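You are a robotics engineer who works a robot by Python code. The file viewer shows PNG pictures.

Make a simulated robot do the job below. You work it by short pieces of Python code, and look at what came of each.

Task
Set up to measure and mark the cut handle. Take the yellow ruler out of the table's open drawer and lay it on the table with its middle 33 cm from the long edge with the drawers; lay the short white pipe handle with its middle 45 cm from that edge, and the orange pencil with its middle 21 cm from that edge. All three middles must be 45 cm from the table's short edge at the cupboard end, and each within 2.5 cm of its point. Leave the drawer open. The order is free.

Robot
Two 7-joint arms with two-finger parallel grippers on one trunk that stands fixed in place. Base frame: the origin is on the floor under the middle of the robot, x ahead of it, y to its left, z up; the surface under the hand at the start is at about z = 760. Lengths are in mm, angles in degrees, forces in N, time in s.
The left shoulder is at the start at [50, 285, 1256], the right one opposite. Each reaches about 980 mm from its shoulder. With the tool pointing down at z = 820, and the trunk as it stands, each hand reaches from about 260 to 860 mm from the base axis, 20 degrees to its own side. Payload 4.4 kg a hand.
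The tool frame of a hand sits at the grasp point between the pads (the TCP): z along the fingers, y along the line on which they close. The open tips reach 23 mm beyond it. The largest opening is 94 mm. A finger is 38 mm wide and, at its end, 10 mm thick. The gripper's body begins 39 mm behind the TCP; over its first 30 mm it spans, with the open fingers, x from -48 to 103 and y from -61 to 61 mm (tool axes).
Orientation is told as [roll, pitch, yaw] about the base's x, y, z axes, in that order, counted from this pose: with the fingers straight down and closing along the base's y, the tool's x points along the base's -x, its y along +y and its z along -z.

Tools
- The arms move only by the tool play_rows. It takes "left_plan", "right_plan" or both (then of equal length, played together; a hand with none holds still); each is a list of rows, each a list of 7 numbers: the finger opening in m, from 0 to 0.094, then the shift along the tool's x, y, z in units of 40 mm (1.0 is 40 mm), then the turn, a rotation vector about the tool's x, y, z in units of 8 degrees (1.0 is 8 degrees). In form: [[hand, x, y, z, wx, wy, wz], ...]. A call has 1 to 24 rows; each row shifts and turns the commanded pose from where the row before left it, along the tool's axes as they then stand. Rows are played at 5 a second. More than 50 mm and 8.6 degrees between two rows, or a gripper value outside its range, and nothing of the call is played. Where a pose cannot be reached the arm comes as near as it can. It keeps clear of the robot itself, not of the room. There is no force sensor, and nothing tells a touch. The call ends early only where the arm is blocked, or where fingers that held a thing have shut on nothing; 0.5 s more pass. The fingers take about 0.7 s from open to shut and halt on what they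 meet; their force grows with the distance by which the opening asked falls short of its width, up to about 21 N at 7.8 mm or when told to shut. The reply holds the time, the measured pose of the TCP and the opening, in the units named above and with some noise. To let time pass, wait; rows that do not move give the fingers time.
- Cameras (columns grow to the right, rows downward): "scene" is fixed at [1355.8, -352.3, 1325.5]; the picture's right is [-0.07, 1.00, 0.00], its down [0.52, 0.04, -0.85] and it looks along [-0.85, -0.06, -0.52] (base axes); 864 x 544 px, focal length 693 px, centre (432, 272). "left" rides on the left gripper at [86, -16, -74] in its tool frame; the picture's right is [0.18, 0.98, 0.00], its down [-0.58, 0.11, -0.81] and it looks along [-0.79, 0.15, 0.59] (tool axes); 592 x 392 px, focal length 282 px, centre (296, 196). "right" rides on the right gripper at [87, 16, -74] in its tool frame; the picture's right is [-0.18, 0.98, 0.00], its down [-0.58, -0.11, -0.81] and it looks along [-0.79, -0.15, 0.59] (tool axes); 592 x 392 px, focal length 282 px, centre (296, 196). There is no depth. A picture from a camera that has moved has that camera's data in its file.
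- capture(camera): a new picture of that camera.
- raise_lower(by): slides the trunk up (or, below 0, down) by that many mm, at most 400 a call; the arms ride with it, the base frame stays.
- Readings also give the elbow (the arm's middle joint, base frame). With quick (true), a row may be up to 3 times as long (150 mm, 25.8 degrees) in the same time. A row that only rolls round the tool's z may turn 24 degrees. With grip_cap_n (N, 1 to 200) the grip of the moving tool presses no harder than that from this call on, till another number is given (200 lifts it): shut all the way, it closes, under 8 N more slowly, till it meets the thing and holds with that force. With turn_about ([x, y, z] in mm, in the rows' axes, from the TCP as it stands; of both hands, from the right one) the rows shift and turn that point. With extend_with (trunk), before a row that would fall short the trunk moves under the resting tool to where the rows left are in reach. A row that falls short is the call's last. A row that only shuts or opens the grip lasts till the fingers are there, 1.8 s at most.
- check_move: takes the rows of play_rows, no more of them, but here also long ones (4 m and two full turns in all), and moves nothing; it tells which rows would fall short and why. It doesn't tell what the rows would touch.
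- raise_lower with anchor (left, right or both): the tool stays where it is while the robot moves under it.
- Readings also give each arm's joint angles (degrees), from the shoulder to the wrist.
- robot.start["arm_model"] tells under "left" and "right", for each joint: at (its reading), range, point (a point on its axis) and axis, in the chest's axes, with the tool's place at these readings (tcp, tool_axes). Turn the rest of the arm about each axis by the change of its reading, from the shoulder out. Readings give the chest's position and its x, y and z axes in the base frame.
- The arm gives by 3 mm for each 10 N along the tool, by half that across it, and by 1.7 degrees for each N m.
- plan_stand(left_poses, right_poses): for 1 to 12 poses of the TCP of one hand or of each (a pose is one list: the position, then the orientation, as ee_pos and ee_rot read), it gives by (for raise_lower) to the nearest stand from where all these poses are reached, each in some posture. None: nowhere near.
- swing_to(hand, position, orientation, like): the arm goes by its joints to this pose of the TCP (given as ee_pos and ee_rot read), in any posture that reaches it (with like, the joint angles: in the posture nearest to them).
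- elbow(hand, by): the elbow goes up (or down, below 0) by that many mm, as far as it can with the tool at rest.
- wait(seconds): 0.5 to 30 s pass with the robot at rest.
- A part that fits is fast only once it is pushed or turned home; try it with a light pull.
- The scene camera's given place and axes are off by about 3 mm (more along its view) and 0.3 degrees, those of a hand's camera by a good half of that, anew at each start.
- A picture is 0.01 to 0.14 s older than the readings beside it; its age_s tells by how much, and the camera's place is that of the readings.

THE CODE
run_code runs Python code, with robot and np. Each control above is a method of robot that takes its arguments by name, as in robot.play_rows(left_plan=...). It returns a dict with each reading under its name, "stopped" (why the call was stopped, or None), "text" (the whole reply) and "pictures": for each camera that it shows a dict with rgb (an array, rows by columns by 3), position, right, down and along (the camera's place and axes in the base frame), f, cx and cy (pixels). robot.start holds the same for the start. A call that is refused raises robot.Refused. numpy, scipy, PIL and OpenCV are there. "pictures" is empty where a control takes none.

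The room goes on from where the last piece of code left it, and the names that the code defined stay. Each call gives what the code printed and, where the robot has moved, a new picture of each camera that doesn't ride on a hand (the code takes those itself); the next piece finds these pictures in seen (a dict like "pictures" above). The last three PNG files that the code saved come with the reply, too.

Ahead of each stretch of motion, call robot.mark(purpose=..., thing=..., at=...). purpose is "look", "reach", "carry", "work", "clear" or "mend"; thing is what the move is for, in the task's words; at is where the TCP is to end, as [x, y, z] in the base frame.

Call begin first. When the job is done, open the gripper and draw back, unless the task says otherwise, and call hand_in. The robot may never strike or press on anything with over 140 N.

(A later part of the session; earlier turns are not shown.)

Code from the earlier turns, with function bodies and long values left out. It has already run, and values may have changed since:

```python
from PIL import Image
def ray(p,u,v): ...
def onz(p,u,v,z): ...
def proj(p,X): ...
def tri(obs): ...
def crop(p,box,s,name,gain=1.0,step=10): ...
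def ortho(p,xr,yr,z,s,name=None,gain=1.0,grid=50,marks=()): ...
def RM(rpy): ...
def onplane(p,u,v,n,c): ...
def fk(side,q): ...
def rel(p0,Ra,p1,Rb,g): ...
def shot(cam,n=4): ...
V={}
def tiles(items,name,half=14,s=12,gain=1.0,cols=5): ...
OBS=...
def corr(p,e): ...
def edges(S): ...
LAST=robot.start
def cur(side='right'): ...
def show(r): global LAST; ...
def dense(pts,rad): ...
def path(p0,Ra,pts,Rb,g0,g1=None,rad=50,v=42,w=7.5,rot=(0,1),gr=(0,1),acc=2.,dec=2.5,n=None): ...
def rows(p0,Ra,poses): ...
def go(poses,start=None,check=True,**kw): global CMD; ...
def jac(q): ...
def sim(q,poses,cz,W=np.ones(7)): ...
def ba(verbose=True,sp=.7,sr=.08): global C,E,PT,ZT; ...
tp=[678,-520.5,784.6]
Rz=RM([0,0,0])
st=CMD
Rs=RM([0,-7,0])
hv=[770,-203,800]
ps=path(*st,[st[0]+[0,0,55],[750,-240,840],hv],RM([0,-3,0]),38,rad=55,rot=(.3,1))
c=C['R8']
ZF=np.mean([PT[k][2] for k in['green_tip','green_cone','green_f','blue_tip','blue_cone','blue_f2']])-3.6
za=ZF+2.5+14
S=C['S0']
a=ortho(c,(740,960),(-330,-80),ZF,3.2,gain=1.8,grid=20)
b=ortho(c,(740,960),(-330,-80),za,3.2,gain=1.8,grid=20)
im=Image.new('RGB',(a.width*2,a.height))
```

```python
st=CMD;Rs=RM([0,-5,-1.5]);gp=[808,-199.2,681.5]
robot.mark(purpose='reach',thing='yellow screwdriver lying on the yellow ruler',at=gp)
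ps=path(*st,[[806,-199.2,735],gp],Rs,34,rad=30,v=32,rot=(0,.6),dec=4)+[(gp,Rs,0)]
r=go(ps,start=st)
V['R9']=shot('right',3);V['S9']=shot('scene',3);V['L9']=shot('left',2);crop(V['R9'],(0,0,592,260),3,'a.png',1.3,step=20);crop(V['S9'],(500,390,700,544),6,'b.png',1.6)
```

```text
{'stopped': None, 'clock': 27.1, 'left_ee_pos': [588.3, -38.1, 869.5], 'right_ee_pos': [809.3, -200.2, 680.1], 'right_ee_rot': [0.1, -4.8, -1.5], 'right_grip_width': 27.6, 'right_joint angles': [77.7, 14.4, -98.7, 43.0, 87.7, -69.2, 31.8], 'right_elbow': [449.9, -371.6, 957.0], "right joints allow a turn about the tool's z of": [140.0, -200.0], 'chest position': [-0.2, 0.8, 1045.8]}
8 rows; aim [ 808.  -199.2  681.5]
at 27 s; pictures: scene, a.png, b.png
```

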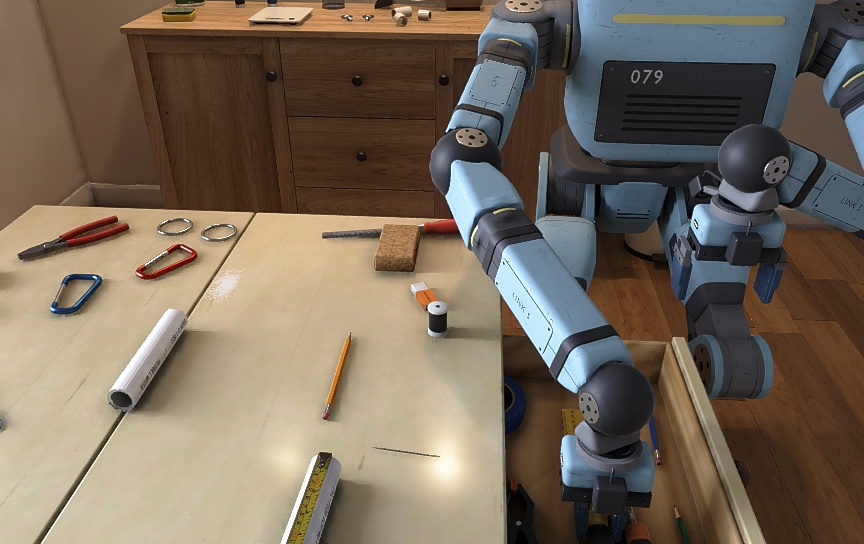

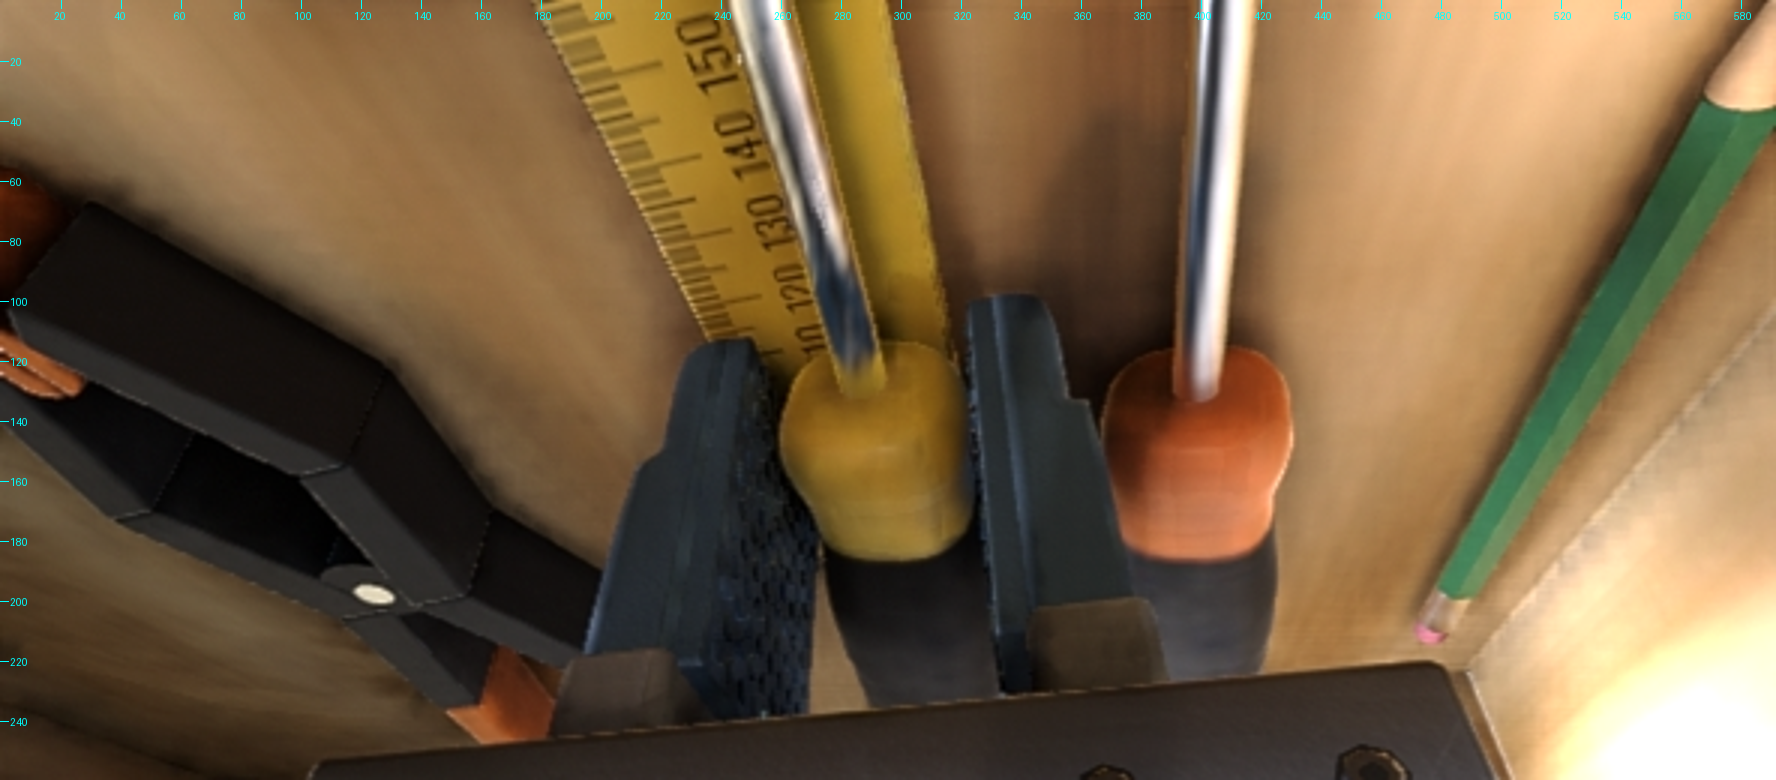

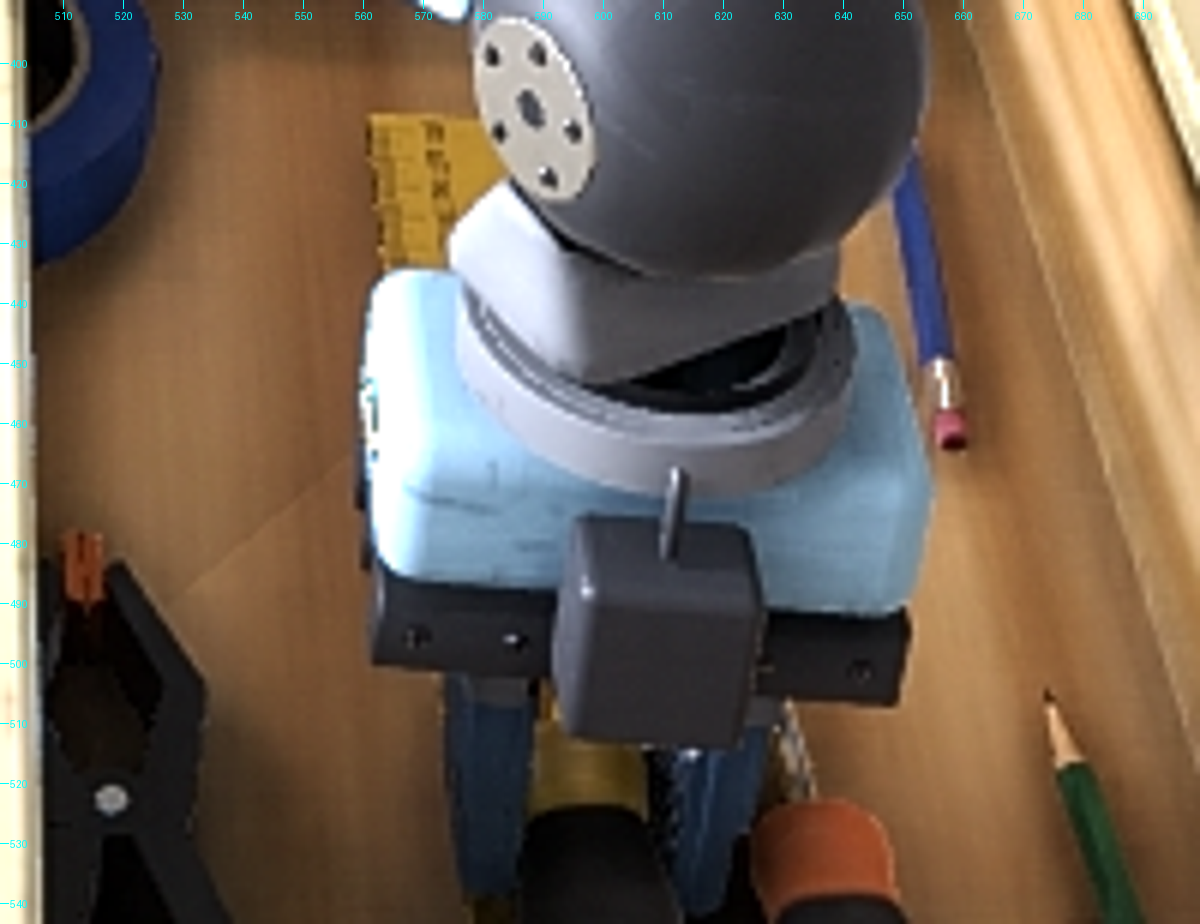

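```python
st=CMD;Rs2=RM([0,-5,2]);tp=[796,-237.5,678.8]
robot.mark(purpose='carry',thing='yellow screwdriver lying on the yellow ruler',at=tp)
ps=path(*st,[st[0]+[0,0,11],[tp[0],tp[1],692],tp],Rs2,0,rad=12,v=12,rot=(.15,.8),acc=1.5,dec=2.5)
r=go(ps,start=st)
V['R10']=shot('right',3);V['S10']=shot('scene',3);V['L10']=shot('left',2);crop(V['R10'],(0,0,592,260),3,'a.png',1.3,step=20);crop(V['S10'],(500,390,700,544),6,'b.png',1.6);crop(V['L10'],(0,0,260,220),5,'c.png',1.4)
```

```text
{'stopped': None, 'clock': 28.8, 'left_ee_pos': [588.3, -38.2, 869.6], 'right_ee_pos': [795.5, -237.6, 678.9], 'right_ee_rot': [0.0, -4.9, 1.7], 'right_grip_width': 27.6, 'right_joint angles': [78.2, 20.1, -99.8, 49.2, 88.0, -68.0, 29.0], 'right_elbow': [441.8, -411.1, 960.2], "right joints allow a turn about the tool's z of": [140.0, -200.0], 'chest position': [0.1, 0.4, 1046.1]}
7 rows; aim [ 796.  -237.5  678.8]
at 29 s; pictures: scene, a.png, b.png, c.png
```

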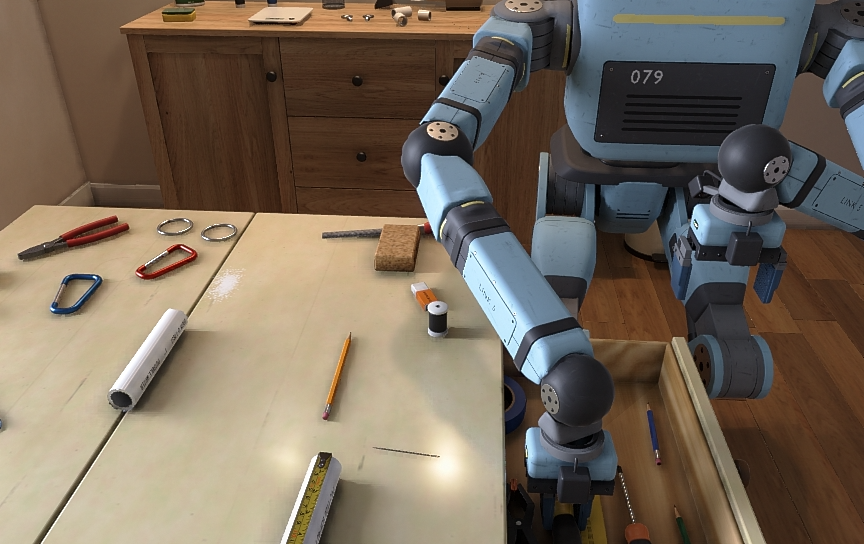

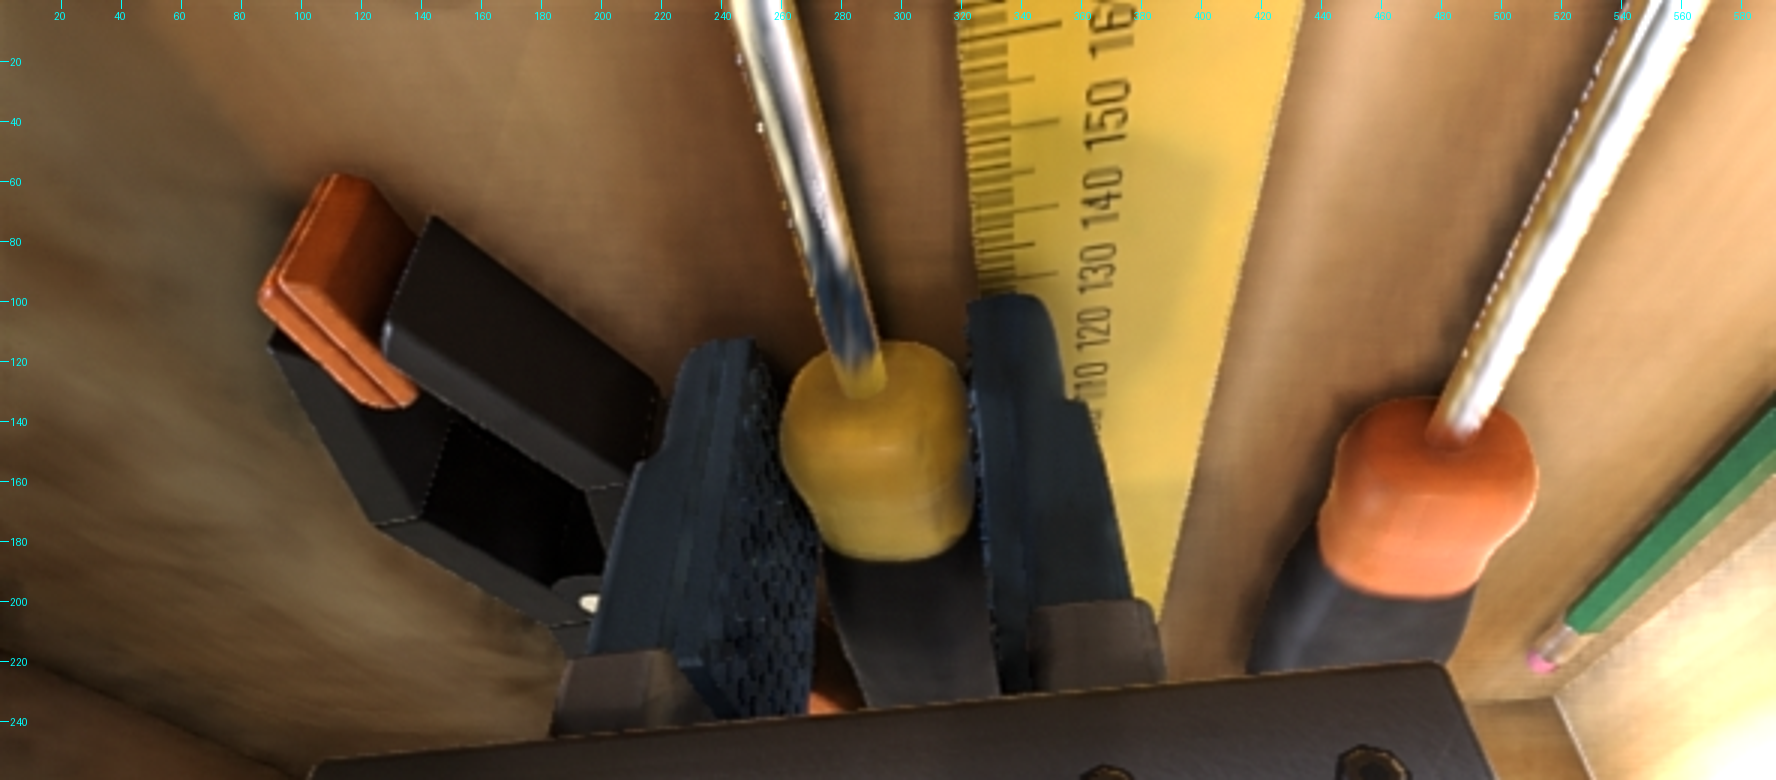

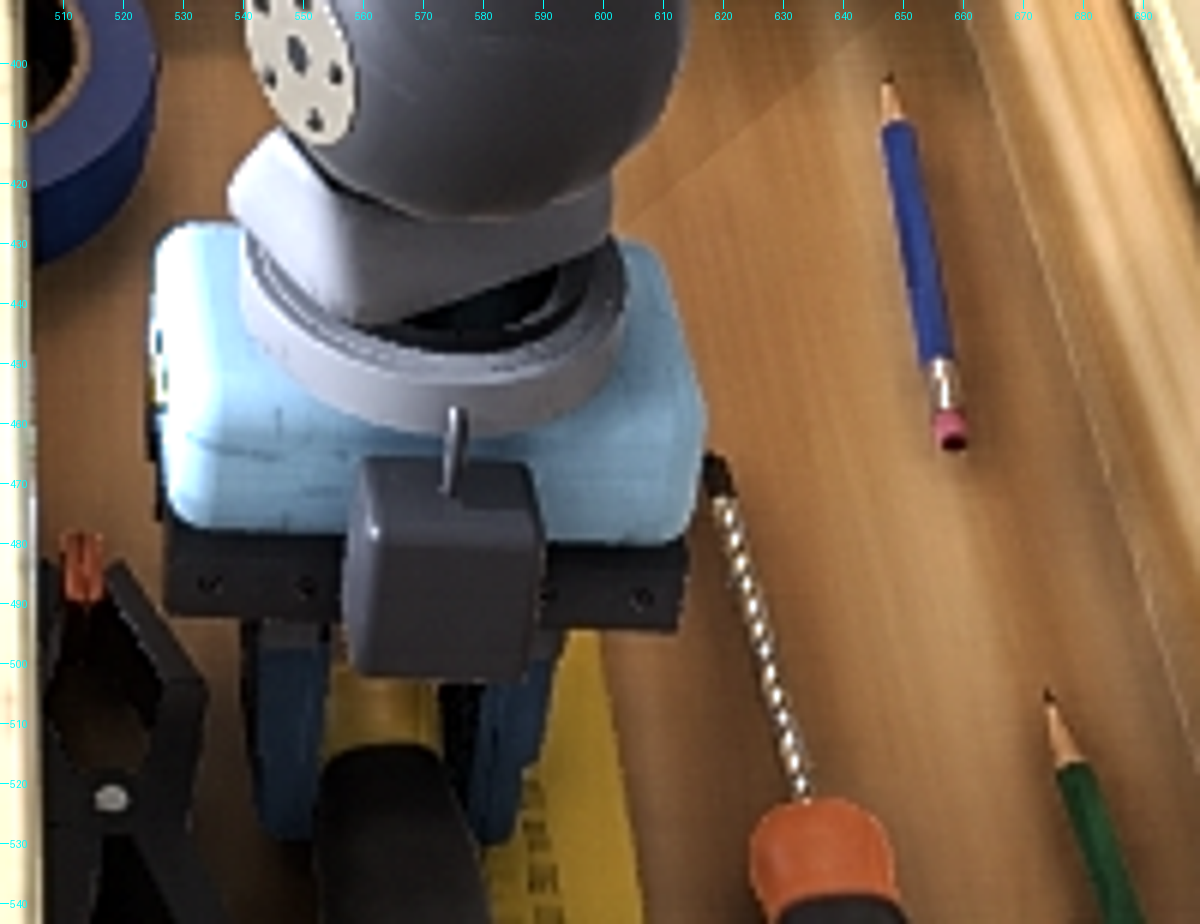

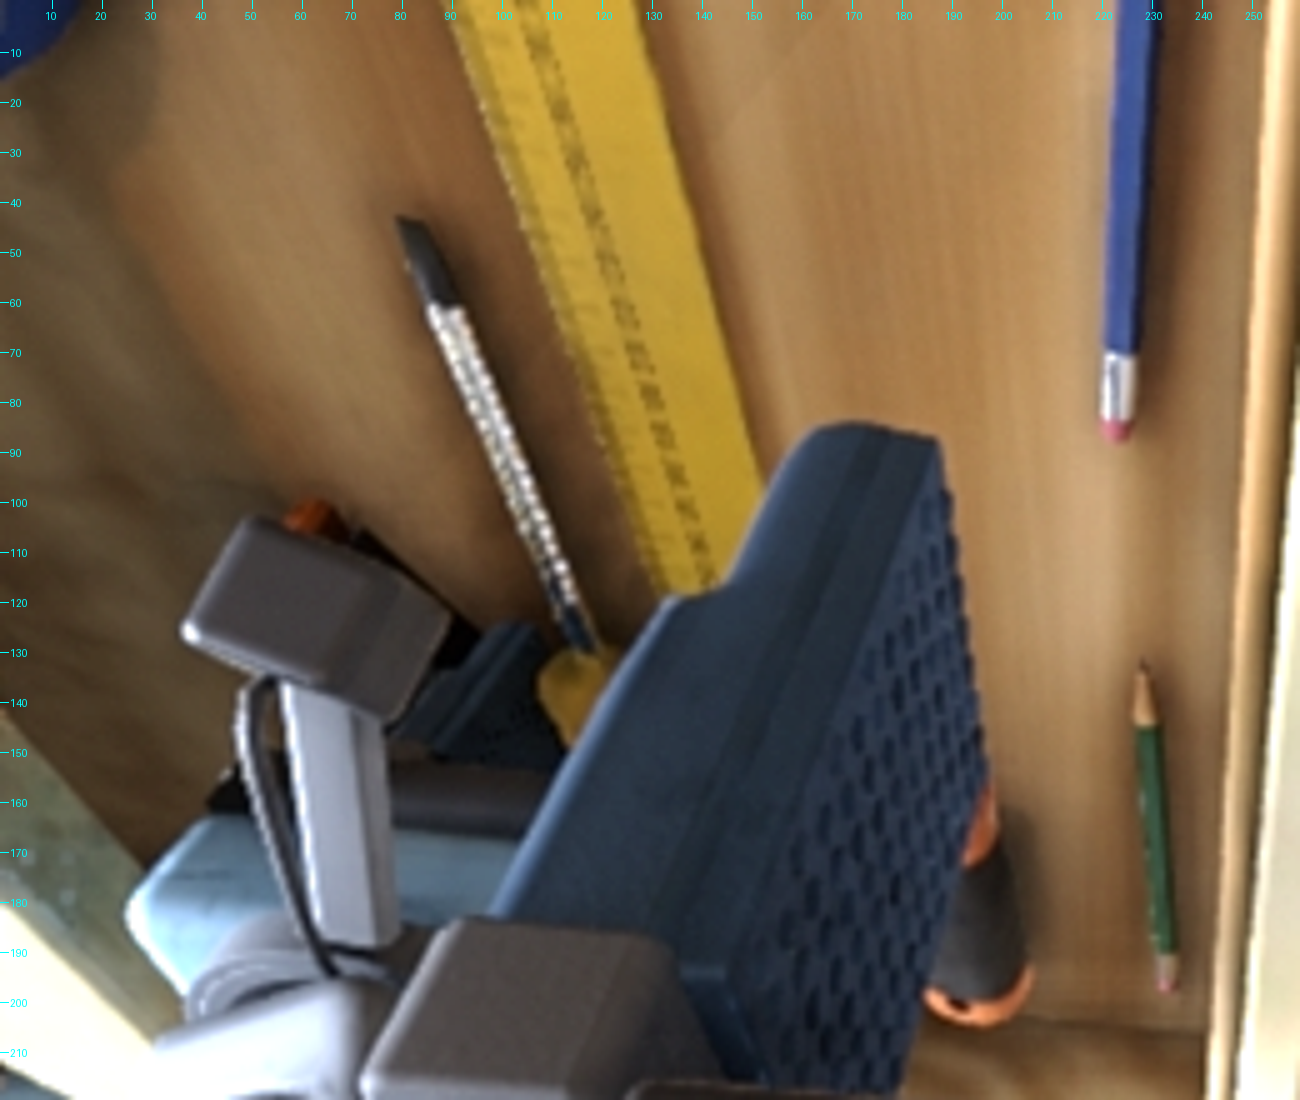

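```python
OBS['t150']={'R9':(219.5,20.3),'R10':(352.3,39.7)}
OBS['t140']={'R9':(233,51.5),'R10':(352,67.7)}
OBS['clamp_piv']['R9']=(124.3,197.3)
OBS['clamp_b']={'R8':(172.3,13.7),'R9':(30,66.5),'R10':(144,71),'L2':(71.5,105)}
OBS['clamp_c']={'R8':(213.5,52),'R9':(128.5,121.5)}
OBS['clamp_d']={'R8':(223,90.5),'R9':(163.5,168.5)}
OBS['far_corner']={'R8':(434,150.7),'R10':(517,232)}
OBS['green_f']['R9']=(484,197);OBS['green_f']['R10']=(525.5,207.5)
tiles([(k+' '+v,V[v],*OBS[k][v],1.5) for k in ['t150','t140','clamp_b','clamp_c','clamp_d','far_corner'] for v in OBS[k]],'a.png',half=10,s=12,cols=5)
ba(False)
for k in ['t150','t140','clamp_b','clamp_c','clamp_d','far_corner','dr_corner','clamp_piv','green_f','green_tip','blue_f2']: print(k,PT[k],[ (v,(proj(C[v],PT[k])-uv).round(1).tolist()) for v,uv in OBS[k].items()])
zr=PT['t150'][2]
c=C['R10'];print('edges R10',onz(c,317.8,0,zr),onz(c,325.3,95,zr),onz(c,433.7,0,zr),onz(c,386.5,200,zr))
c=C['R9'];print('edges R9',onz(c,176.3,0,zr),onz(c,232.5,110,zr),onz(c,296.5,0,zr),onz(c,314.7,100,zr))
c=C['L10'];print('shaft',onz(c,81.3,42.7,655.5),onz(c,88.3,60.7,656.5),onz(c,116.5,129,661),'was',onz(C['L2'],132,63.7,657.5))
a=ortho(C['R9'],(730,810),(-250,-170),zr,9,gain=1.3,grid=10);b=ortho(C['R10'],(730,810),(-250,-170),zr,9,gain=1.1,grid=10)
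im=Image.new('RGB',(a.width*2,a.height));im.paste(a,(0,0));im.paste(b,(a.width,0));im.save('b.png')
```

```text
cost 37.5 ZT 760.31 +- 0.95
[[0.22, -0.05, 0.02, 2.23, -2.18, -6.12], [0.0, -0.06, 0.0, -1.93, -0.1, -1.2], [0.09, 0.01, -0.02, 0.71, -0.69, 1.79]]
t150 [ 758.5 -211.5  652.1] [('R9', [-0.0, 0.1]), ('R10', [0.0, -0.1])]
t140 [ 769.  -211.4  651.9] [('R9', [0.0, -0.1]), ('R10', [-0.0, 0.1])]
clamp_b [ 759.7 -287.6  649. ] [('R8', [0.1, -0.1]), ('R9', [-0.0, 0.1]), ('R10', [-0.1, 0.0]), ('L2', [0.2, -0.5])]
clamp_c [ 790.6 -270.5  650. ] [('R8', [-0.4, -0.4]), ('R9', [0.2, 0.2])]
clamp_d [ 826.9 -277.7  648.2] [('R8', [-0.2, -0.1]), ('R9', [0.1, 0.1])]
far_corner [945.2 -72.8 650.6] [('R8', [-0.1, 0.1]), ('R10', [0.1, -0.1])]
dr_corner [533.2 -71.3 648.7] [('S0', [-0.1, 0.3]), ('R5', [0.2, 0.2])]
clamp_piv [ 820.1 -290.4  669.2] [('S0', [-0.0, -0.1]), ('L0', [-0.2, 0.4]), ('L2', [0.1, 0.3]), ('R8', [0.2, 0.1]), ('R9', [-0.1, -0.3])]
green_f [893.1 -93.2 653.7] [('L0', [-0.2, 0.5]), ('L2', [-0.4, 0.3]), ('R8', [0.1, 0.2]), ('R9', [-0.1, -0.4]), ('R10', [0.2, -0.0])]
green_tip [765.9 -99.1 652. ] [('S0', [-0.4, 0.0]), ('L0', [0.1, -0.5]), ('L2', [0.4, 0.6])]
blue_f2 [ 677.2 -103.2  653.2] [('S0', [-0.1, -0.1]), ('R5', [-0.3, 0.2]), ('L2', [0.1, -0.2])]
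edges R10 [ 744.9 -221.8  652.1] [ 779.2 -221.7  652.1] [ 750.4 -187.9  652.1] [ 868.6 -187.7  652.1]
edges R9 [ 750.4 -221.5  652.1] [ 792.9 -221.7  652.1] [ 758.1 -186.7  652.1] [ 795.5 -187.1  652.1]
shaft [ 671.8 -239.3  655.5] [ 689.8 -239.2  656.5] [ 777.8 -236.8  661. ] was [ 685.6 -196.2  657.5]
at 29 s; pictures: a.png, b.png
```

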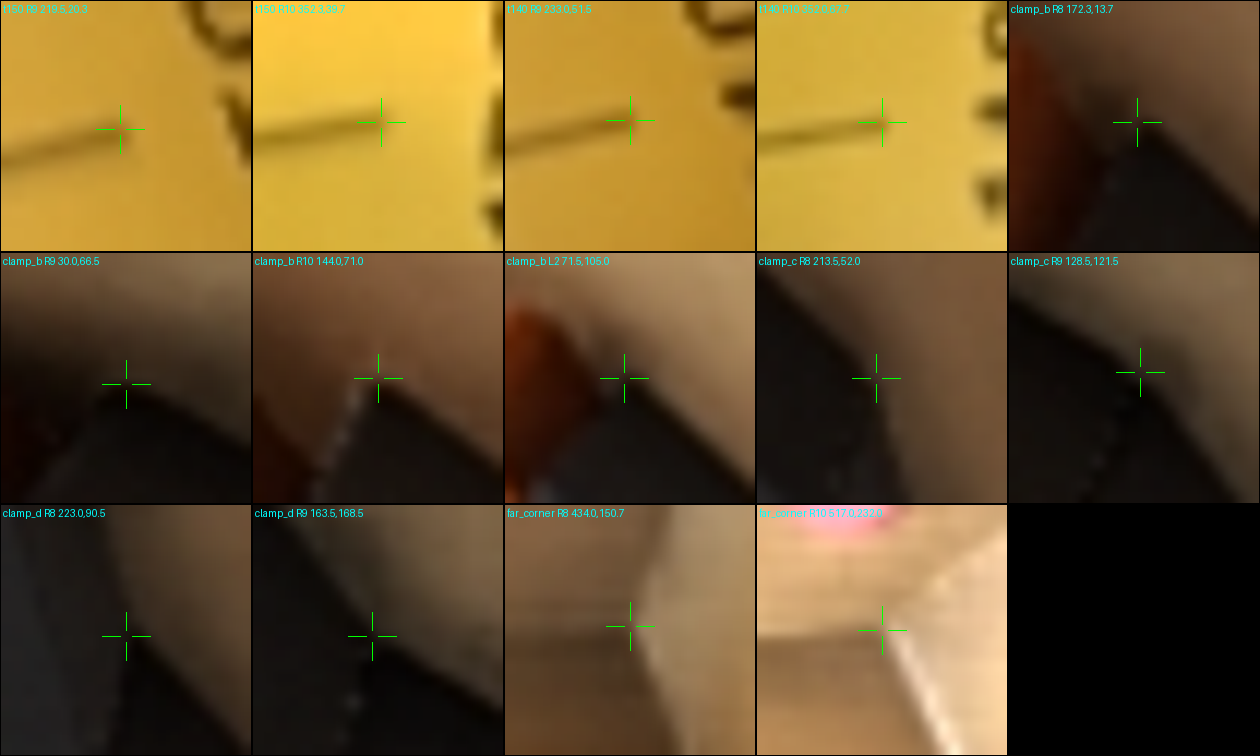

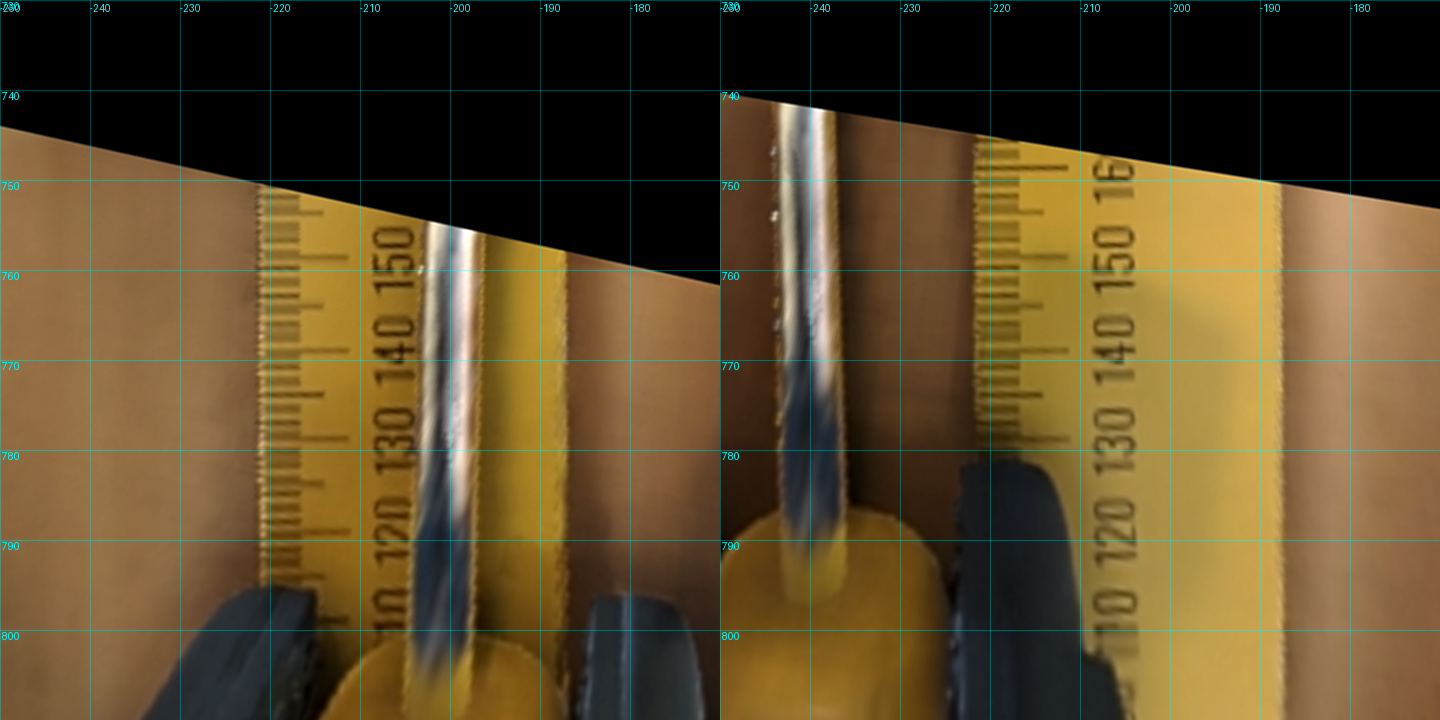

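```python
st=CMD;Rs3=RM([0,-5,2.7]);tp=[796.3,-238.6,677.2]
robot.mark(purpose='carry',thing='yellow screwdriver lying on the yellow ruler',at=tp)
r=go([(tp,Rs3,0),(tp,Rs3,0),(tp,Rs3,35)],start=st)
st=CMD;hv=[744,-202.3,690]
robot.mark(purpose='reach',thing='yellow ruler',at=[744,-202.3,672])
ps=path(*st,[[788,-239,710],[744,-202.3,710],hv],Rz,35,44,rad=25,v=18,rot=(.25,.9),gr=(.3,1),acc=1.5)
r=go(ps,start=st)
V['R11']=shot('right',4);V['S11']=shot('scene',3);V['L11']=shot('left',3);crop(V['R11'],(0,0,592,260),3,'a.png',1.2,step=20);crop(V['S11'],(500,390,700,544),6,'b.png',1.6);crop(V['L11'],(0,0,260,220),5,'c.png',1.4)
```

```text
{'stopped': None, 'clock': 29.9, 'left_ee_pos': [588.3, -38.1, 869.6], 'right_ee_pos': [797.6, -238.2, 676.8], 'right_ee_rot': [0.0, -4.9, 2.8], 'right_grip_width': 35.5, 'right_joint angles': [78.0, 19.9, -99.6, 48.6, 88.1, -68.0, 27.6], 'right_elbow': [443.0, -409.3, 959.2], "right joints allow a turn about the tool's z of": [140.0, -200.0], 'chest position': [0.1, 0.4, 1046.1]}
3 rows; aim [ 796.3 -238.6  677.2]
{'stopped': None, 'clock': 31.8, 'left_ee_pos': [588.3, -38.1, 869.6], 'right_ee_pos': [744.0, -200.7, 691.0], 'right_ee_rot': [0.1, 0.1, 0.1], 'right_grip_width': 44.6, 'right_joint angles': [79.6, 22.9, -100.4, 61.3, 88.5, -72.8, 39.4], 'right_elbow': [437.2, -431.5, 970.8], "right joints allow a turn about the tool's z of": [130.0, -210.0], 'chest position': [0.1, 0.4, 1045.9]}
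8 rows; aim [ 744.  -202.3  690. ]
at 32 s; pictures: scene, a.png, b.png, c.png
```

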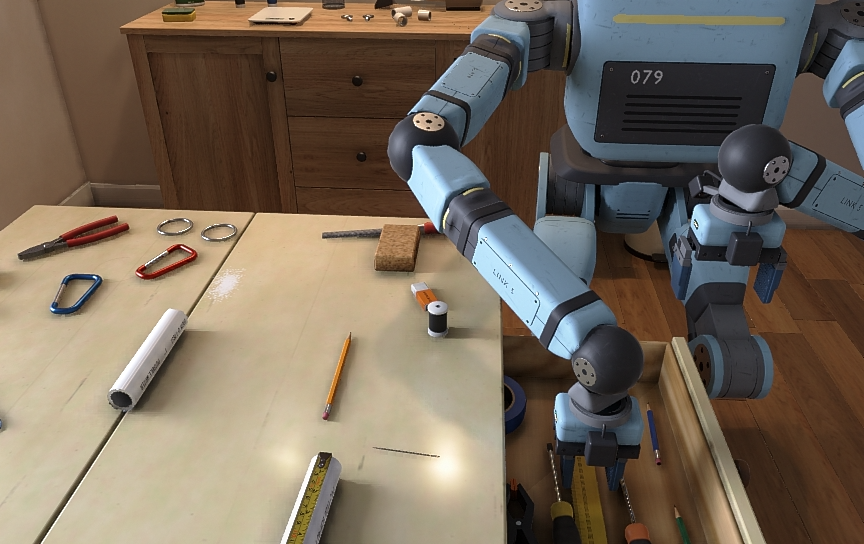

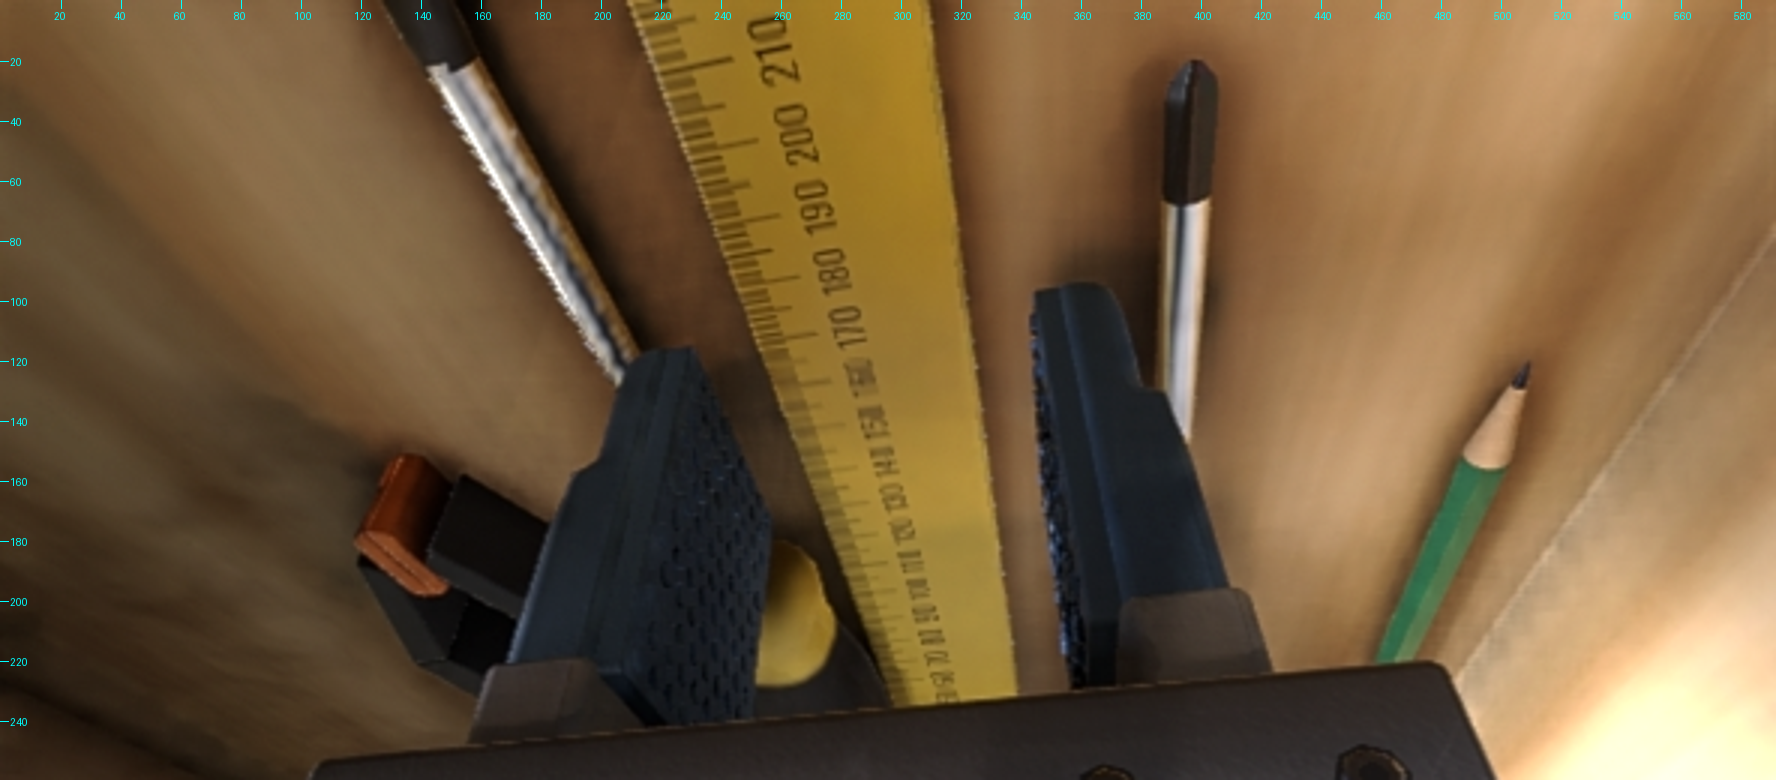

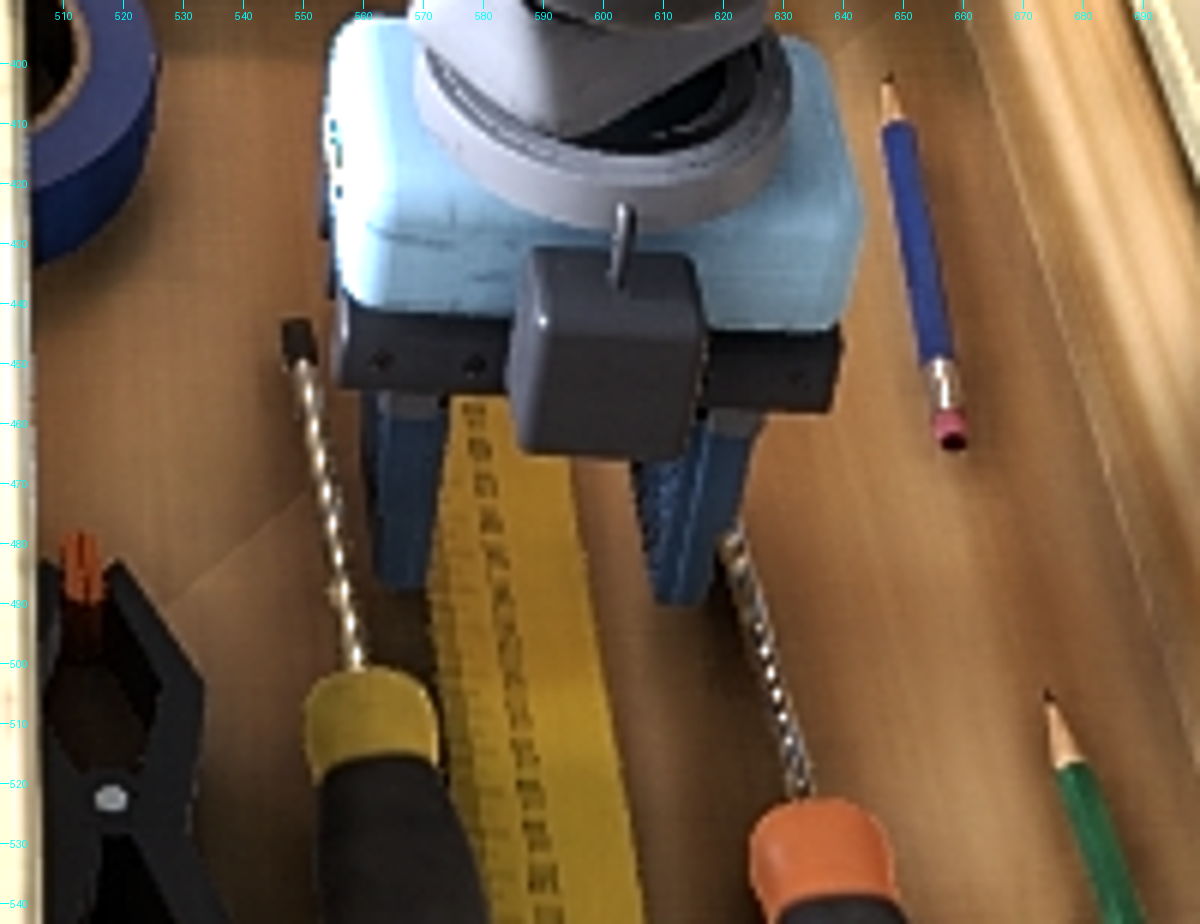

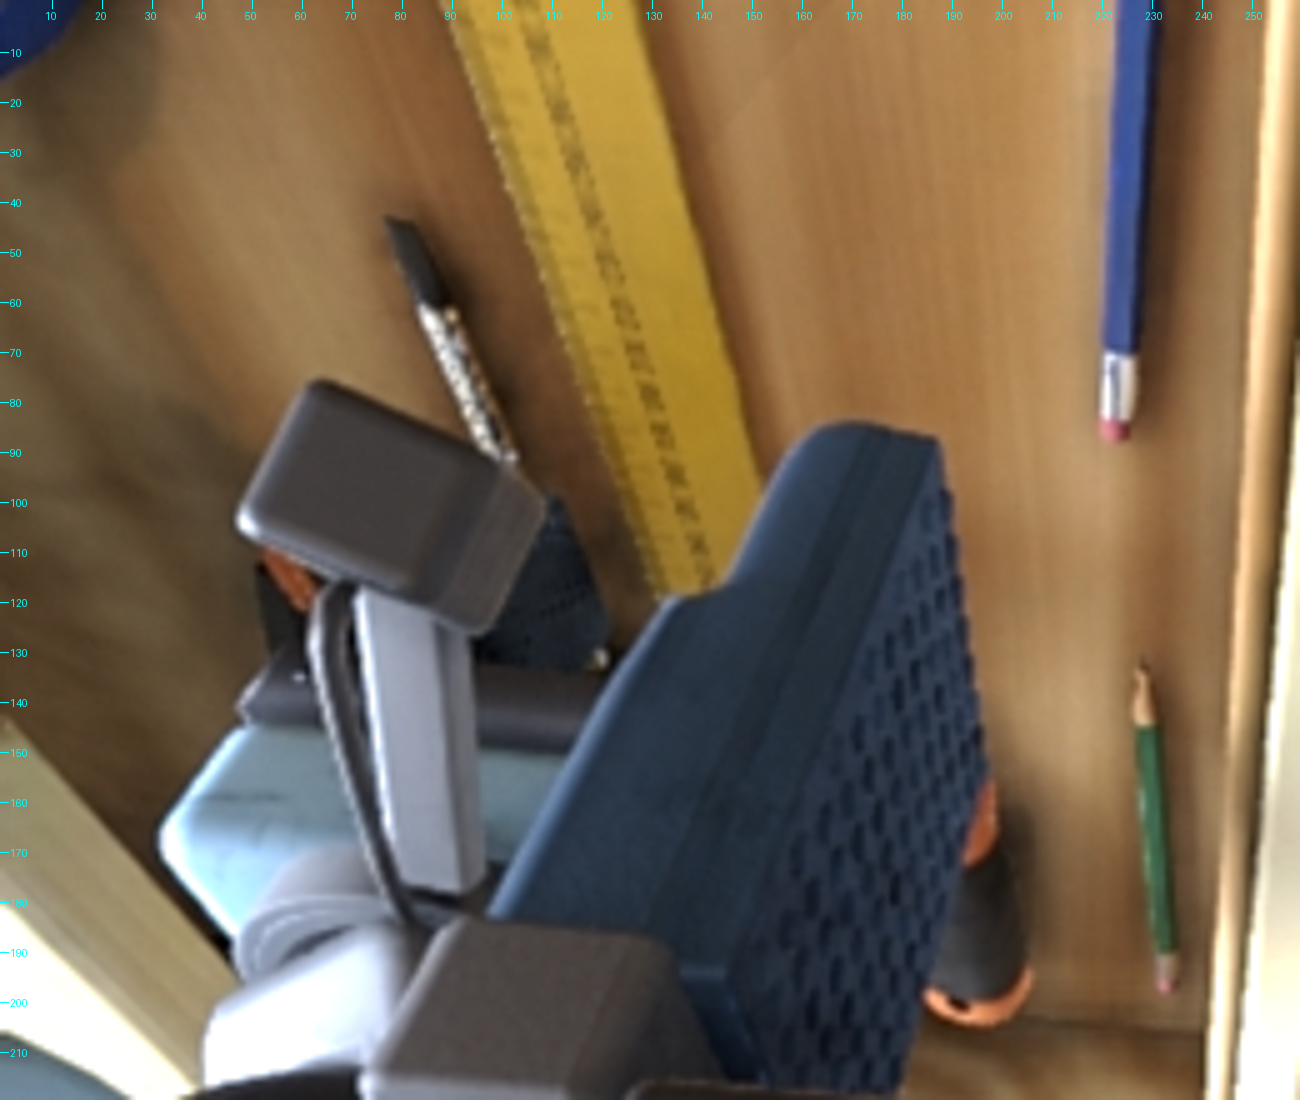

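```python
c=corr(V['R11'],E[2]);p0,Ra=cur()
print('ruler',onz(c,208,0,652),onz(c,262,138,652),onz(c,309.8,0,652),onz(c,338.7,229,652))
for z in (651,652,653): print(z,[onz(c,*uv,z)[0].round(1) for uv in[(243.3,18.8),(252,46.3),(259.7,70.2),(266,91.3),(271.7,110.7)]])
print('shaft',onz(c,149.5,20.5,655),onz(c,209,122,658),'orange',onz(c,394.5,66,655.3),onz(c,391.5,128,657))
print('fingers',[onz(c,*uv,p0[2]-23) for uv in[(230.3,115),(256,172),(344,96.5)]])
S=C['S0'];print('sd now',onz(S,548.8,442.8,654.7),onz(S,559,501,660),'was',onz(S,586,450,657.5),onz(S,594,509.7,662.8))
print('fingers S',onz(S,570.5,487.7,668),onz(S,608.7,490.3,668))
```

```text
ruler [ 691.6 -221.9  652. ] [ 755.5 -220.9  652. ] [ 697.9 -187.4  652. ] [ 859.1 -187.1  652. ]
651 [np.float64(699.8), np.float64(709.8), np.float64(719.8), np.float64(730.0), np.float64(740.5)]
652 [np.float64(699.4), np.float64(709.3), np.float64(719.3), np.float64(729.3), np.float64(739.8)]
653 [np.float64(699.0), np.float64(708.9), np.float64(718.8), np.float64(728.7), np.float64(739.1)]
shaft [ 692.9 -243.9  655. ] [ 736.3 -240.6  658. ] orange [ 725.6 -157.3  655.3] [ 756.4 -156.2  657. ]
fingers [array([ 727.3, -225.2,  668. ]), array([ 763.5, -225.2,  668. ]), array([ 727. , -178.7,  668. ])]
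sd now [ 676.1 -243.8  654.7] [ 777.7 -239.1  660. ] was [ 688.4 -196.4  657.5] [ 790.  -199.3  662.8]
fingers S [ 763.2 -224.8  668. ] [ 763.8 -179.   668. ]
at 32 s; pictures: none, as the robot has not moved
```

```python
st=CMD;gp=[745,-201.6,671.8]
ps=path(*st,[gp],Rz,44,v=12,acc=1,dec=2.5)+[(gp,Rz,44),(gp,Rz,0)]
r=go(ps,start=st)
V['R12']=shot('right',3);V['S12']=shot('scene',3);crop(V['R12'],(100,0,500,250),4,'a.png',1.2,step=20);crop(V['S12'],(520,430,680,544),8,'b.png',1.7)
```

```text
{'stopped': None, 'clock': 33.8, 'left_ee_pos': [588.3, -38.1, 869.6], 'right_ee_pos': [746.1, -201.1, 671.5], 'right_ee_rot': [0.1, 0.1, 0.1], 'right_grip_width': 32.7, 'right_joint angles': [78.0, 21.9, -100.3, 59.3, 87.8, -71.7, 38.7], 'right_elbow': [438.9, -423.5, 960.4], "right joints allow a turn about the tool's z of": [130.0, -210.0], 'chest position': [0.1, 0.4, 1045.9]}
6 rows; aim [ 745.  -201.6  671.8]
at 34 s; pictures: scene, a.png, b.png
```

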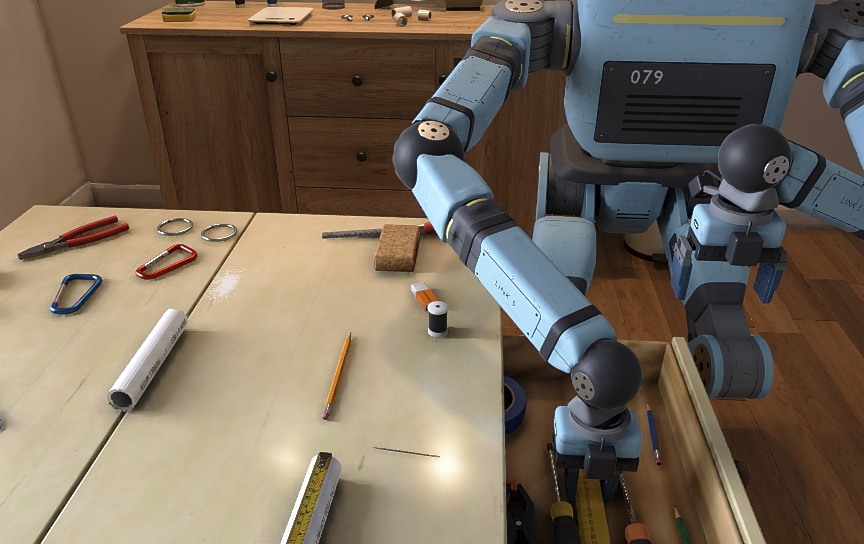

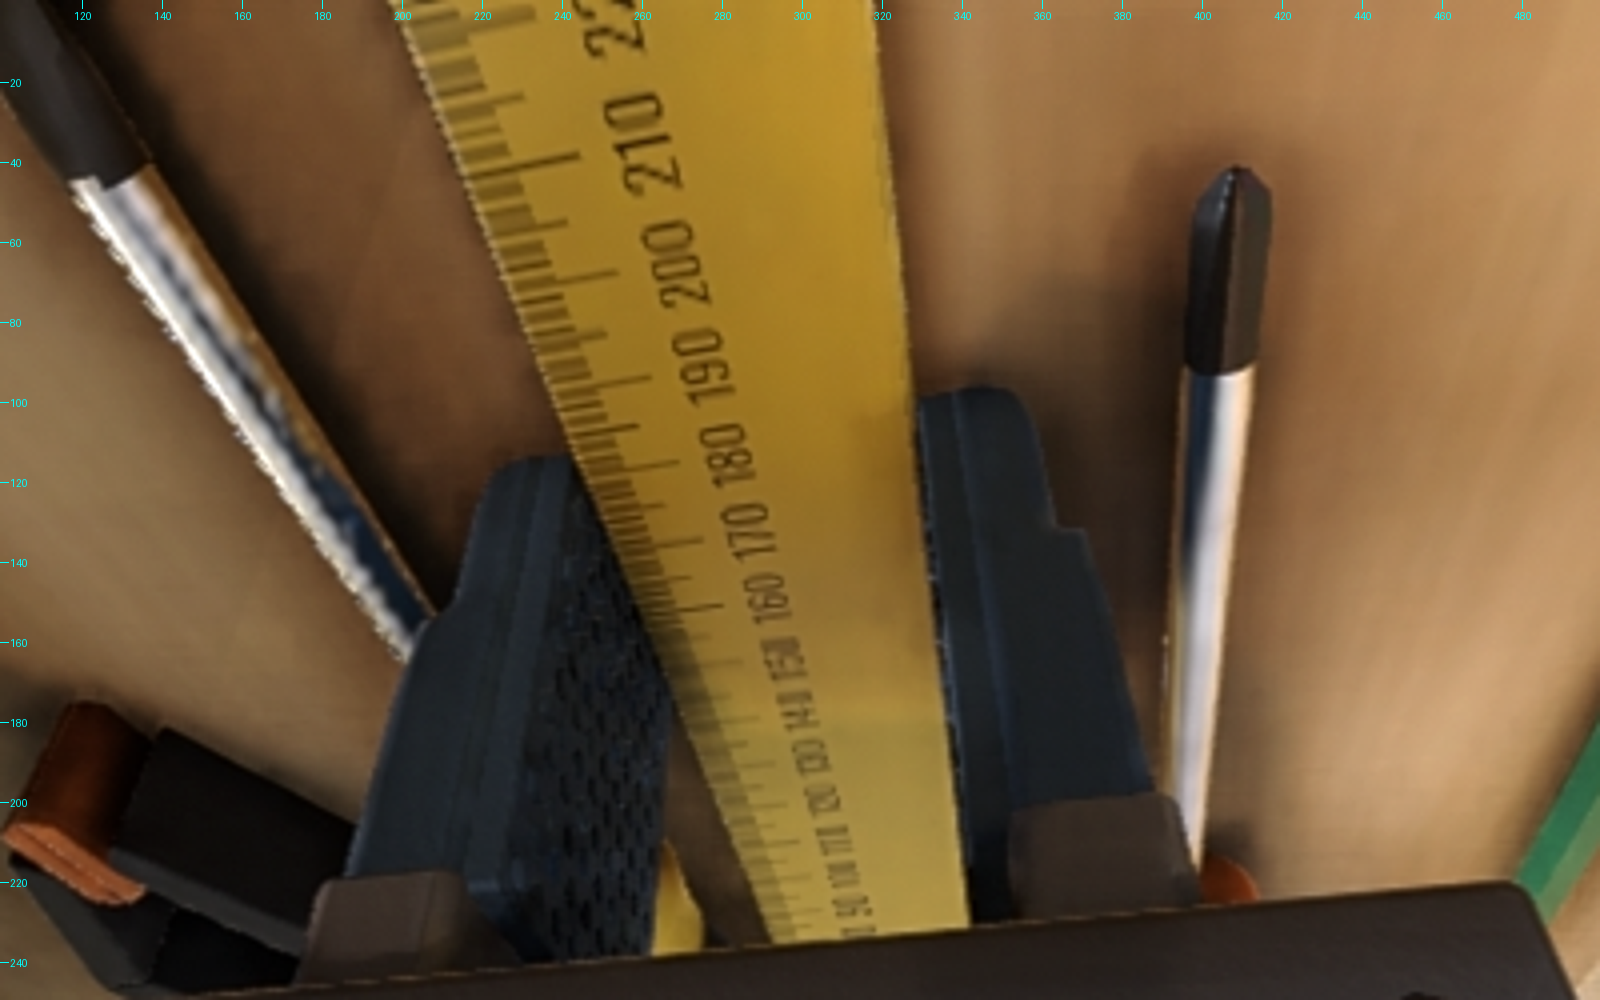

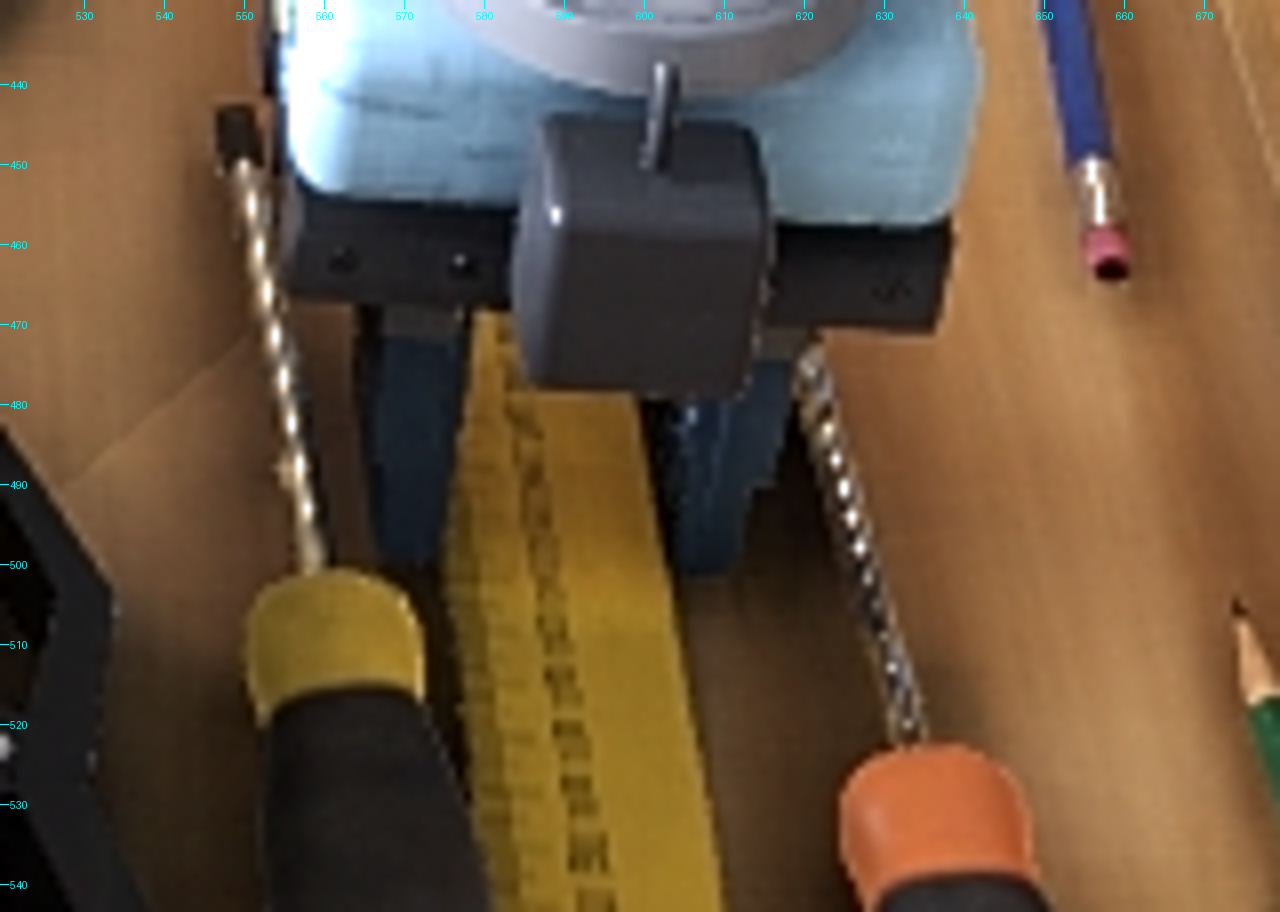

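```python
st=CMD
robot.mark(purpose='carry',thing='yellow ruler',at=[667.5,-639.5,783])
ps=path(*st,[[745,-195.5,679],[745,-195.5,720]],Rz,0,rad=8,v=18,acc=2.5,dec=1.5)
r=go(ps,start=st)
V['R13']=shot('right',3);V['S13']=shot('scene',3);crop(V['R13'],(100,0,500,250),4,'a.png',1.2,step=20);crop(V['S13'],(500,360,700,544),6,'b.png',1.7)
```

```text
{'stopped': None, 'clock': 35.2, 'left_ee_pos': [588.3, -38.1, 869.5], 'right_ee_pos': [746.7, -195.3, 721.1], 'right_ee_rot': [0.1, 0.1, 0.1], 'right_grip_width': 32.7, 'right_joint angles': [81.9, 23.1, -100.0, 62.9, 89.4, -74.9, 40.4], 'right_elbow': [437.8, -429.8, 987.5], "right joints allow a turn about the tool's z of": [130.0, -210.0], 'chest position': [0.2, 0.4, 1046.2]}
5 rows; aim [ 745.  -195.5  720. ]
at 35 s; pictures: scene, a.png, b.png
```

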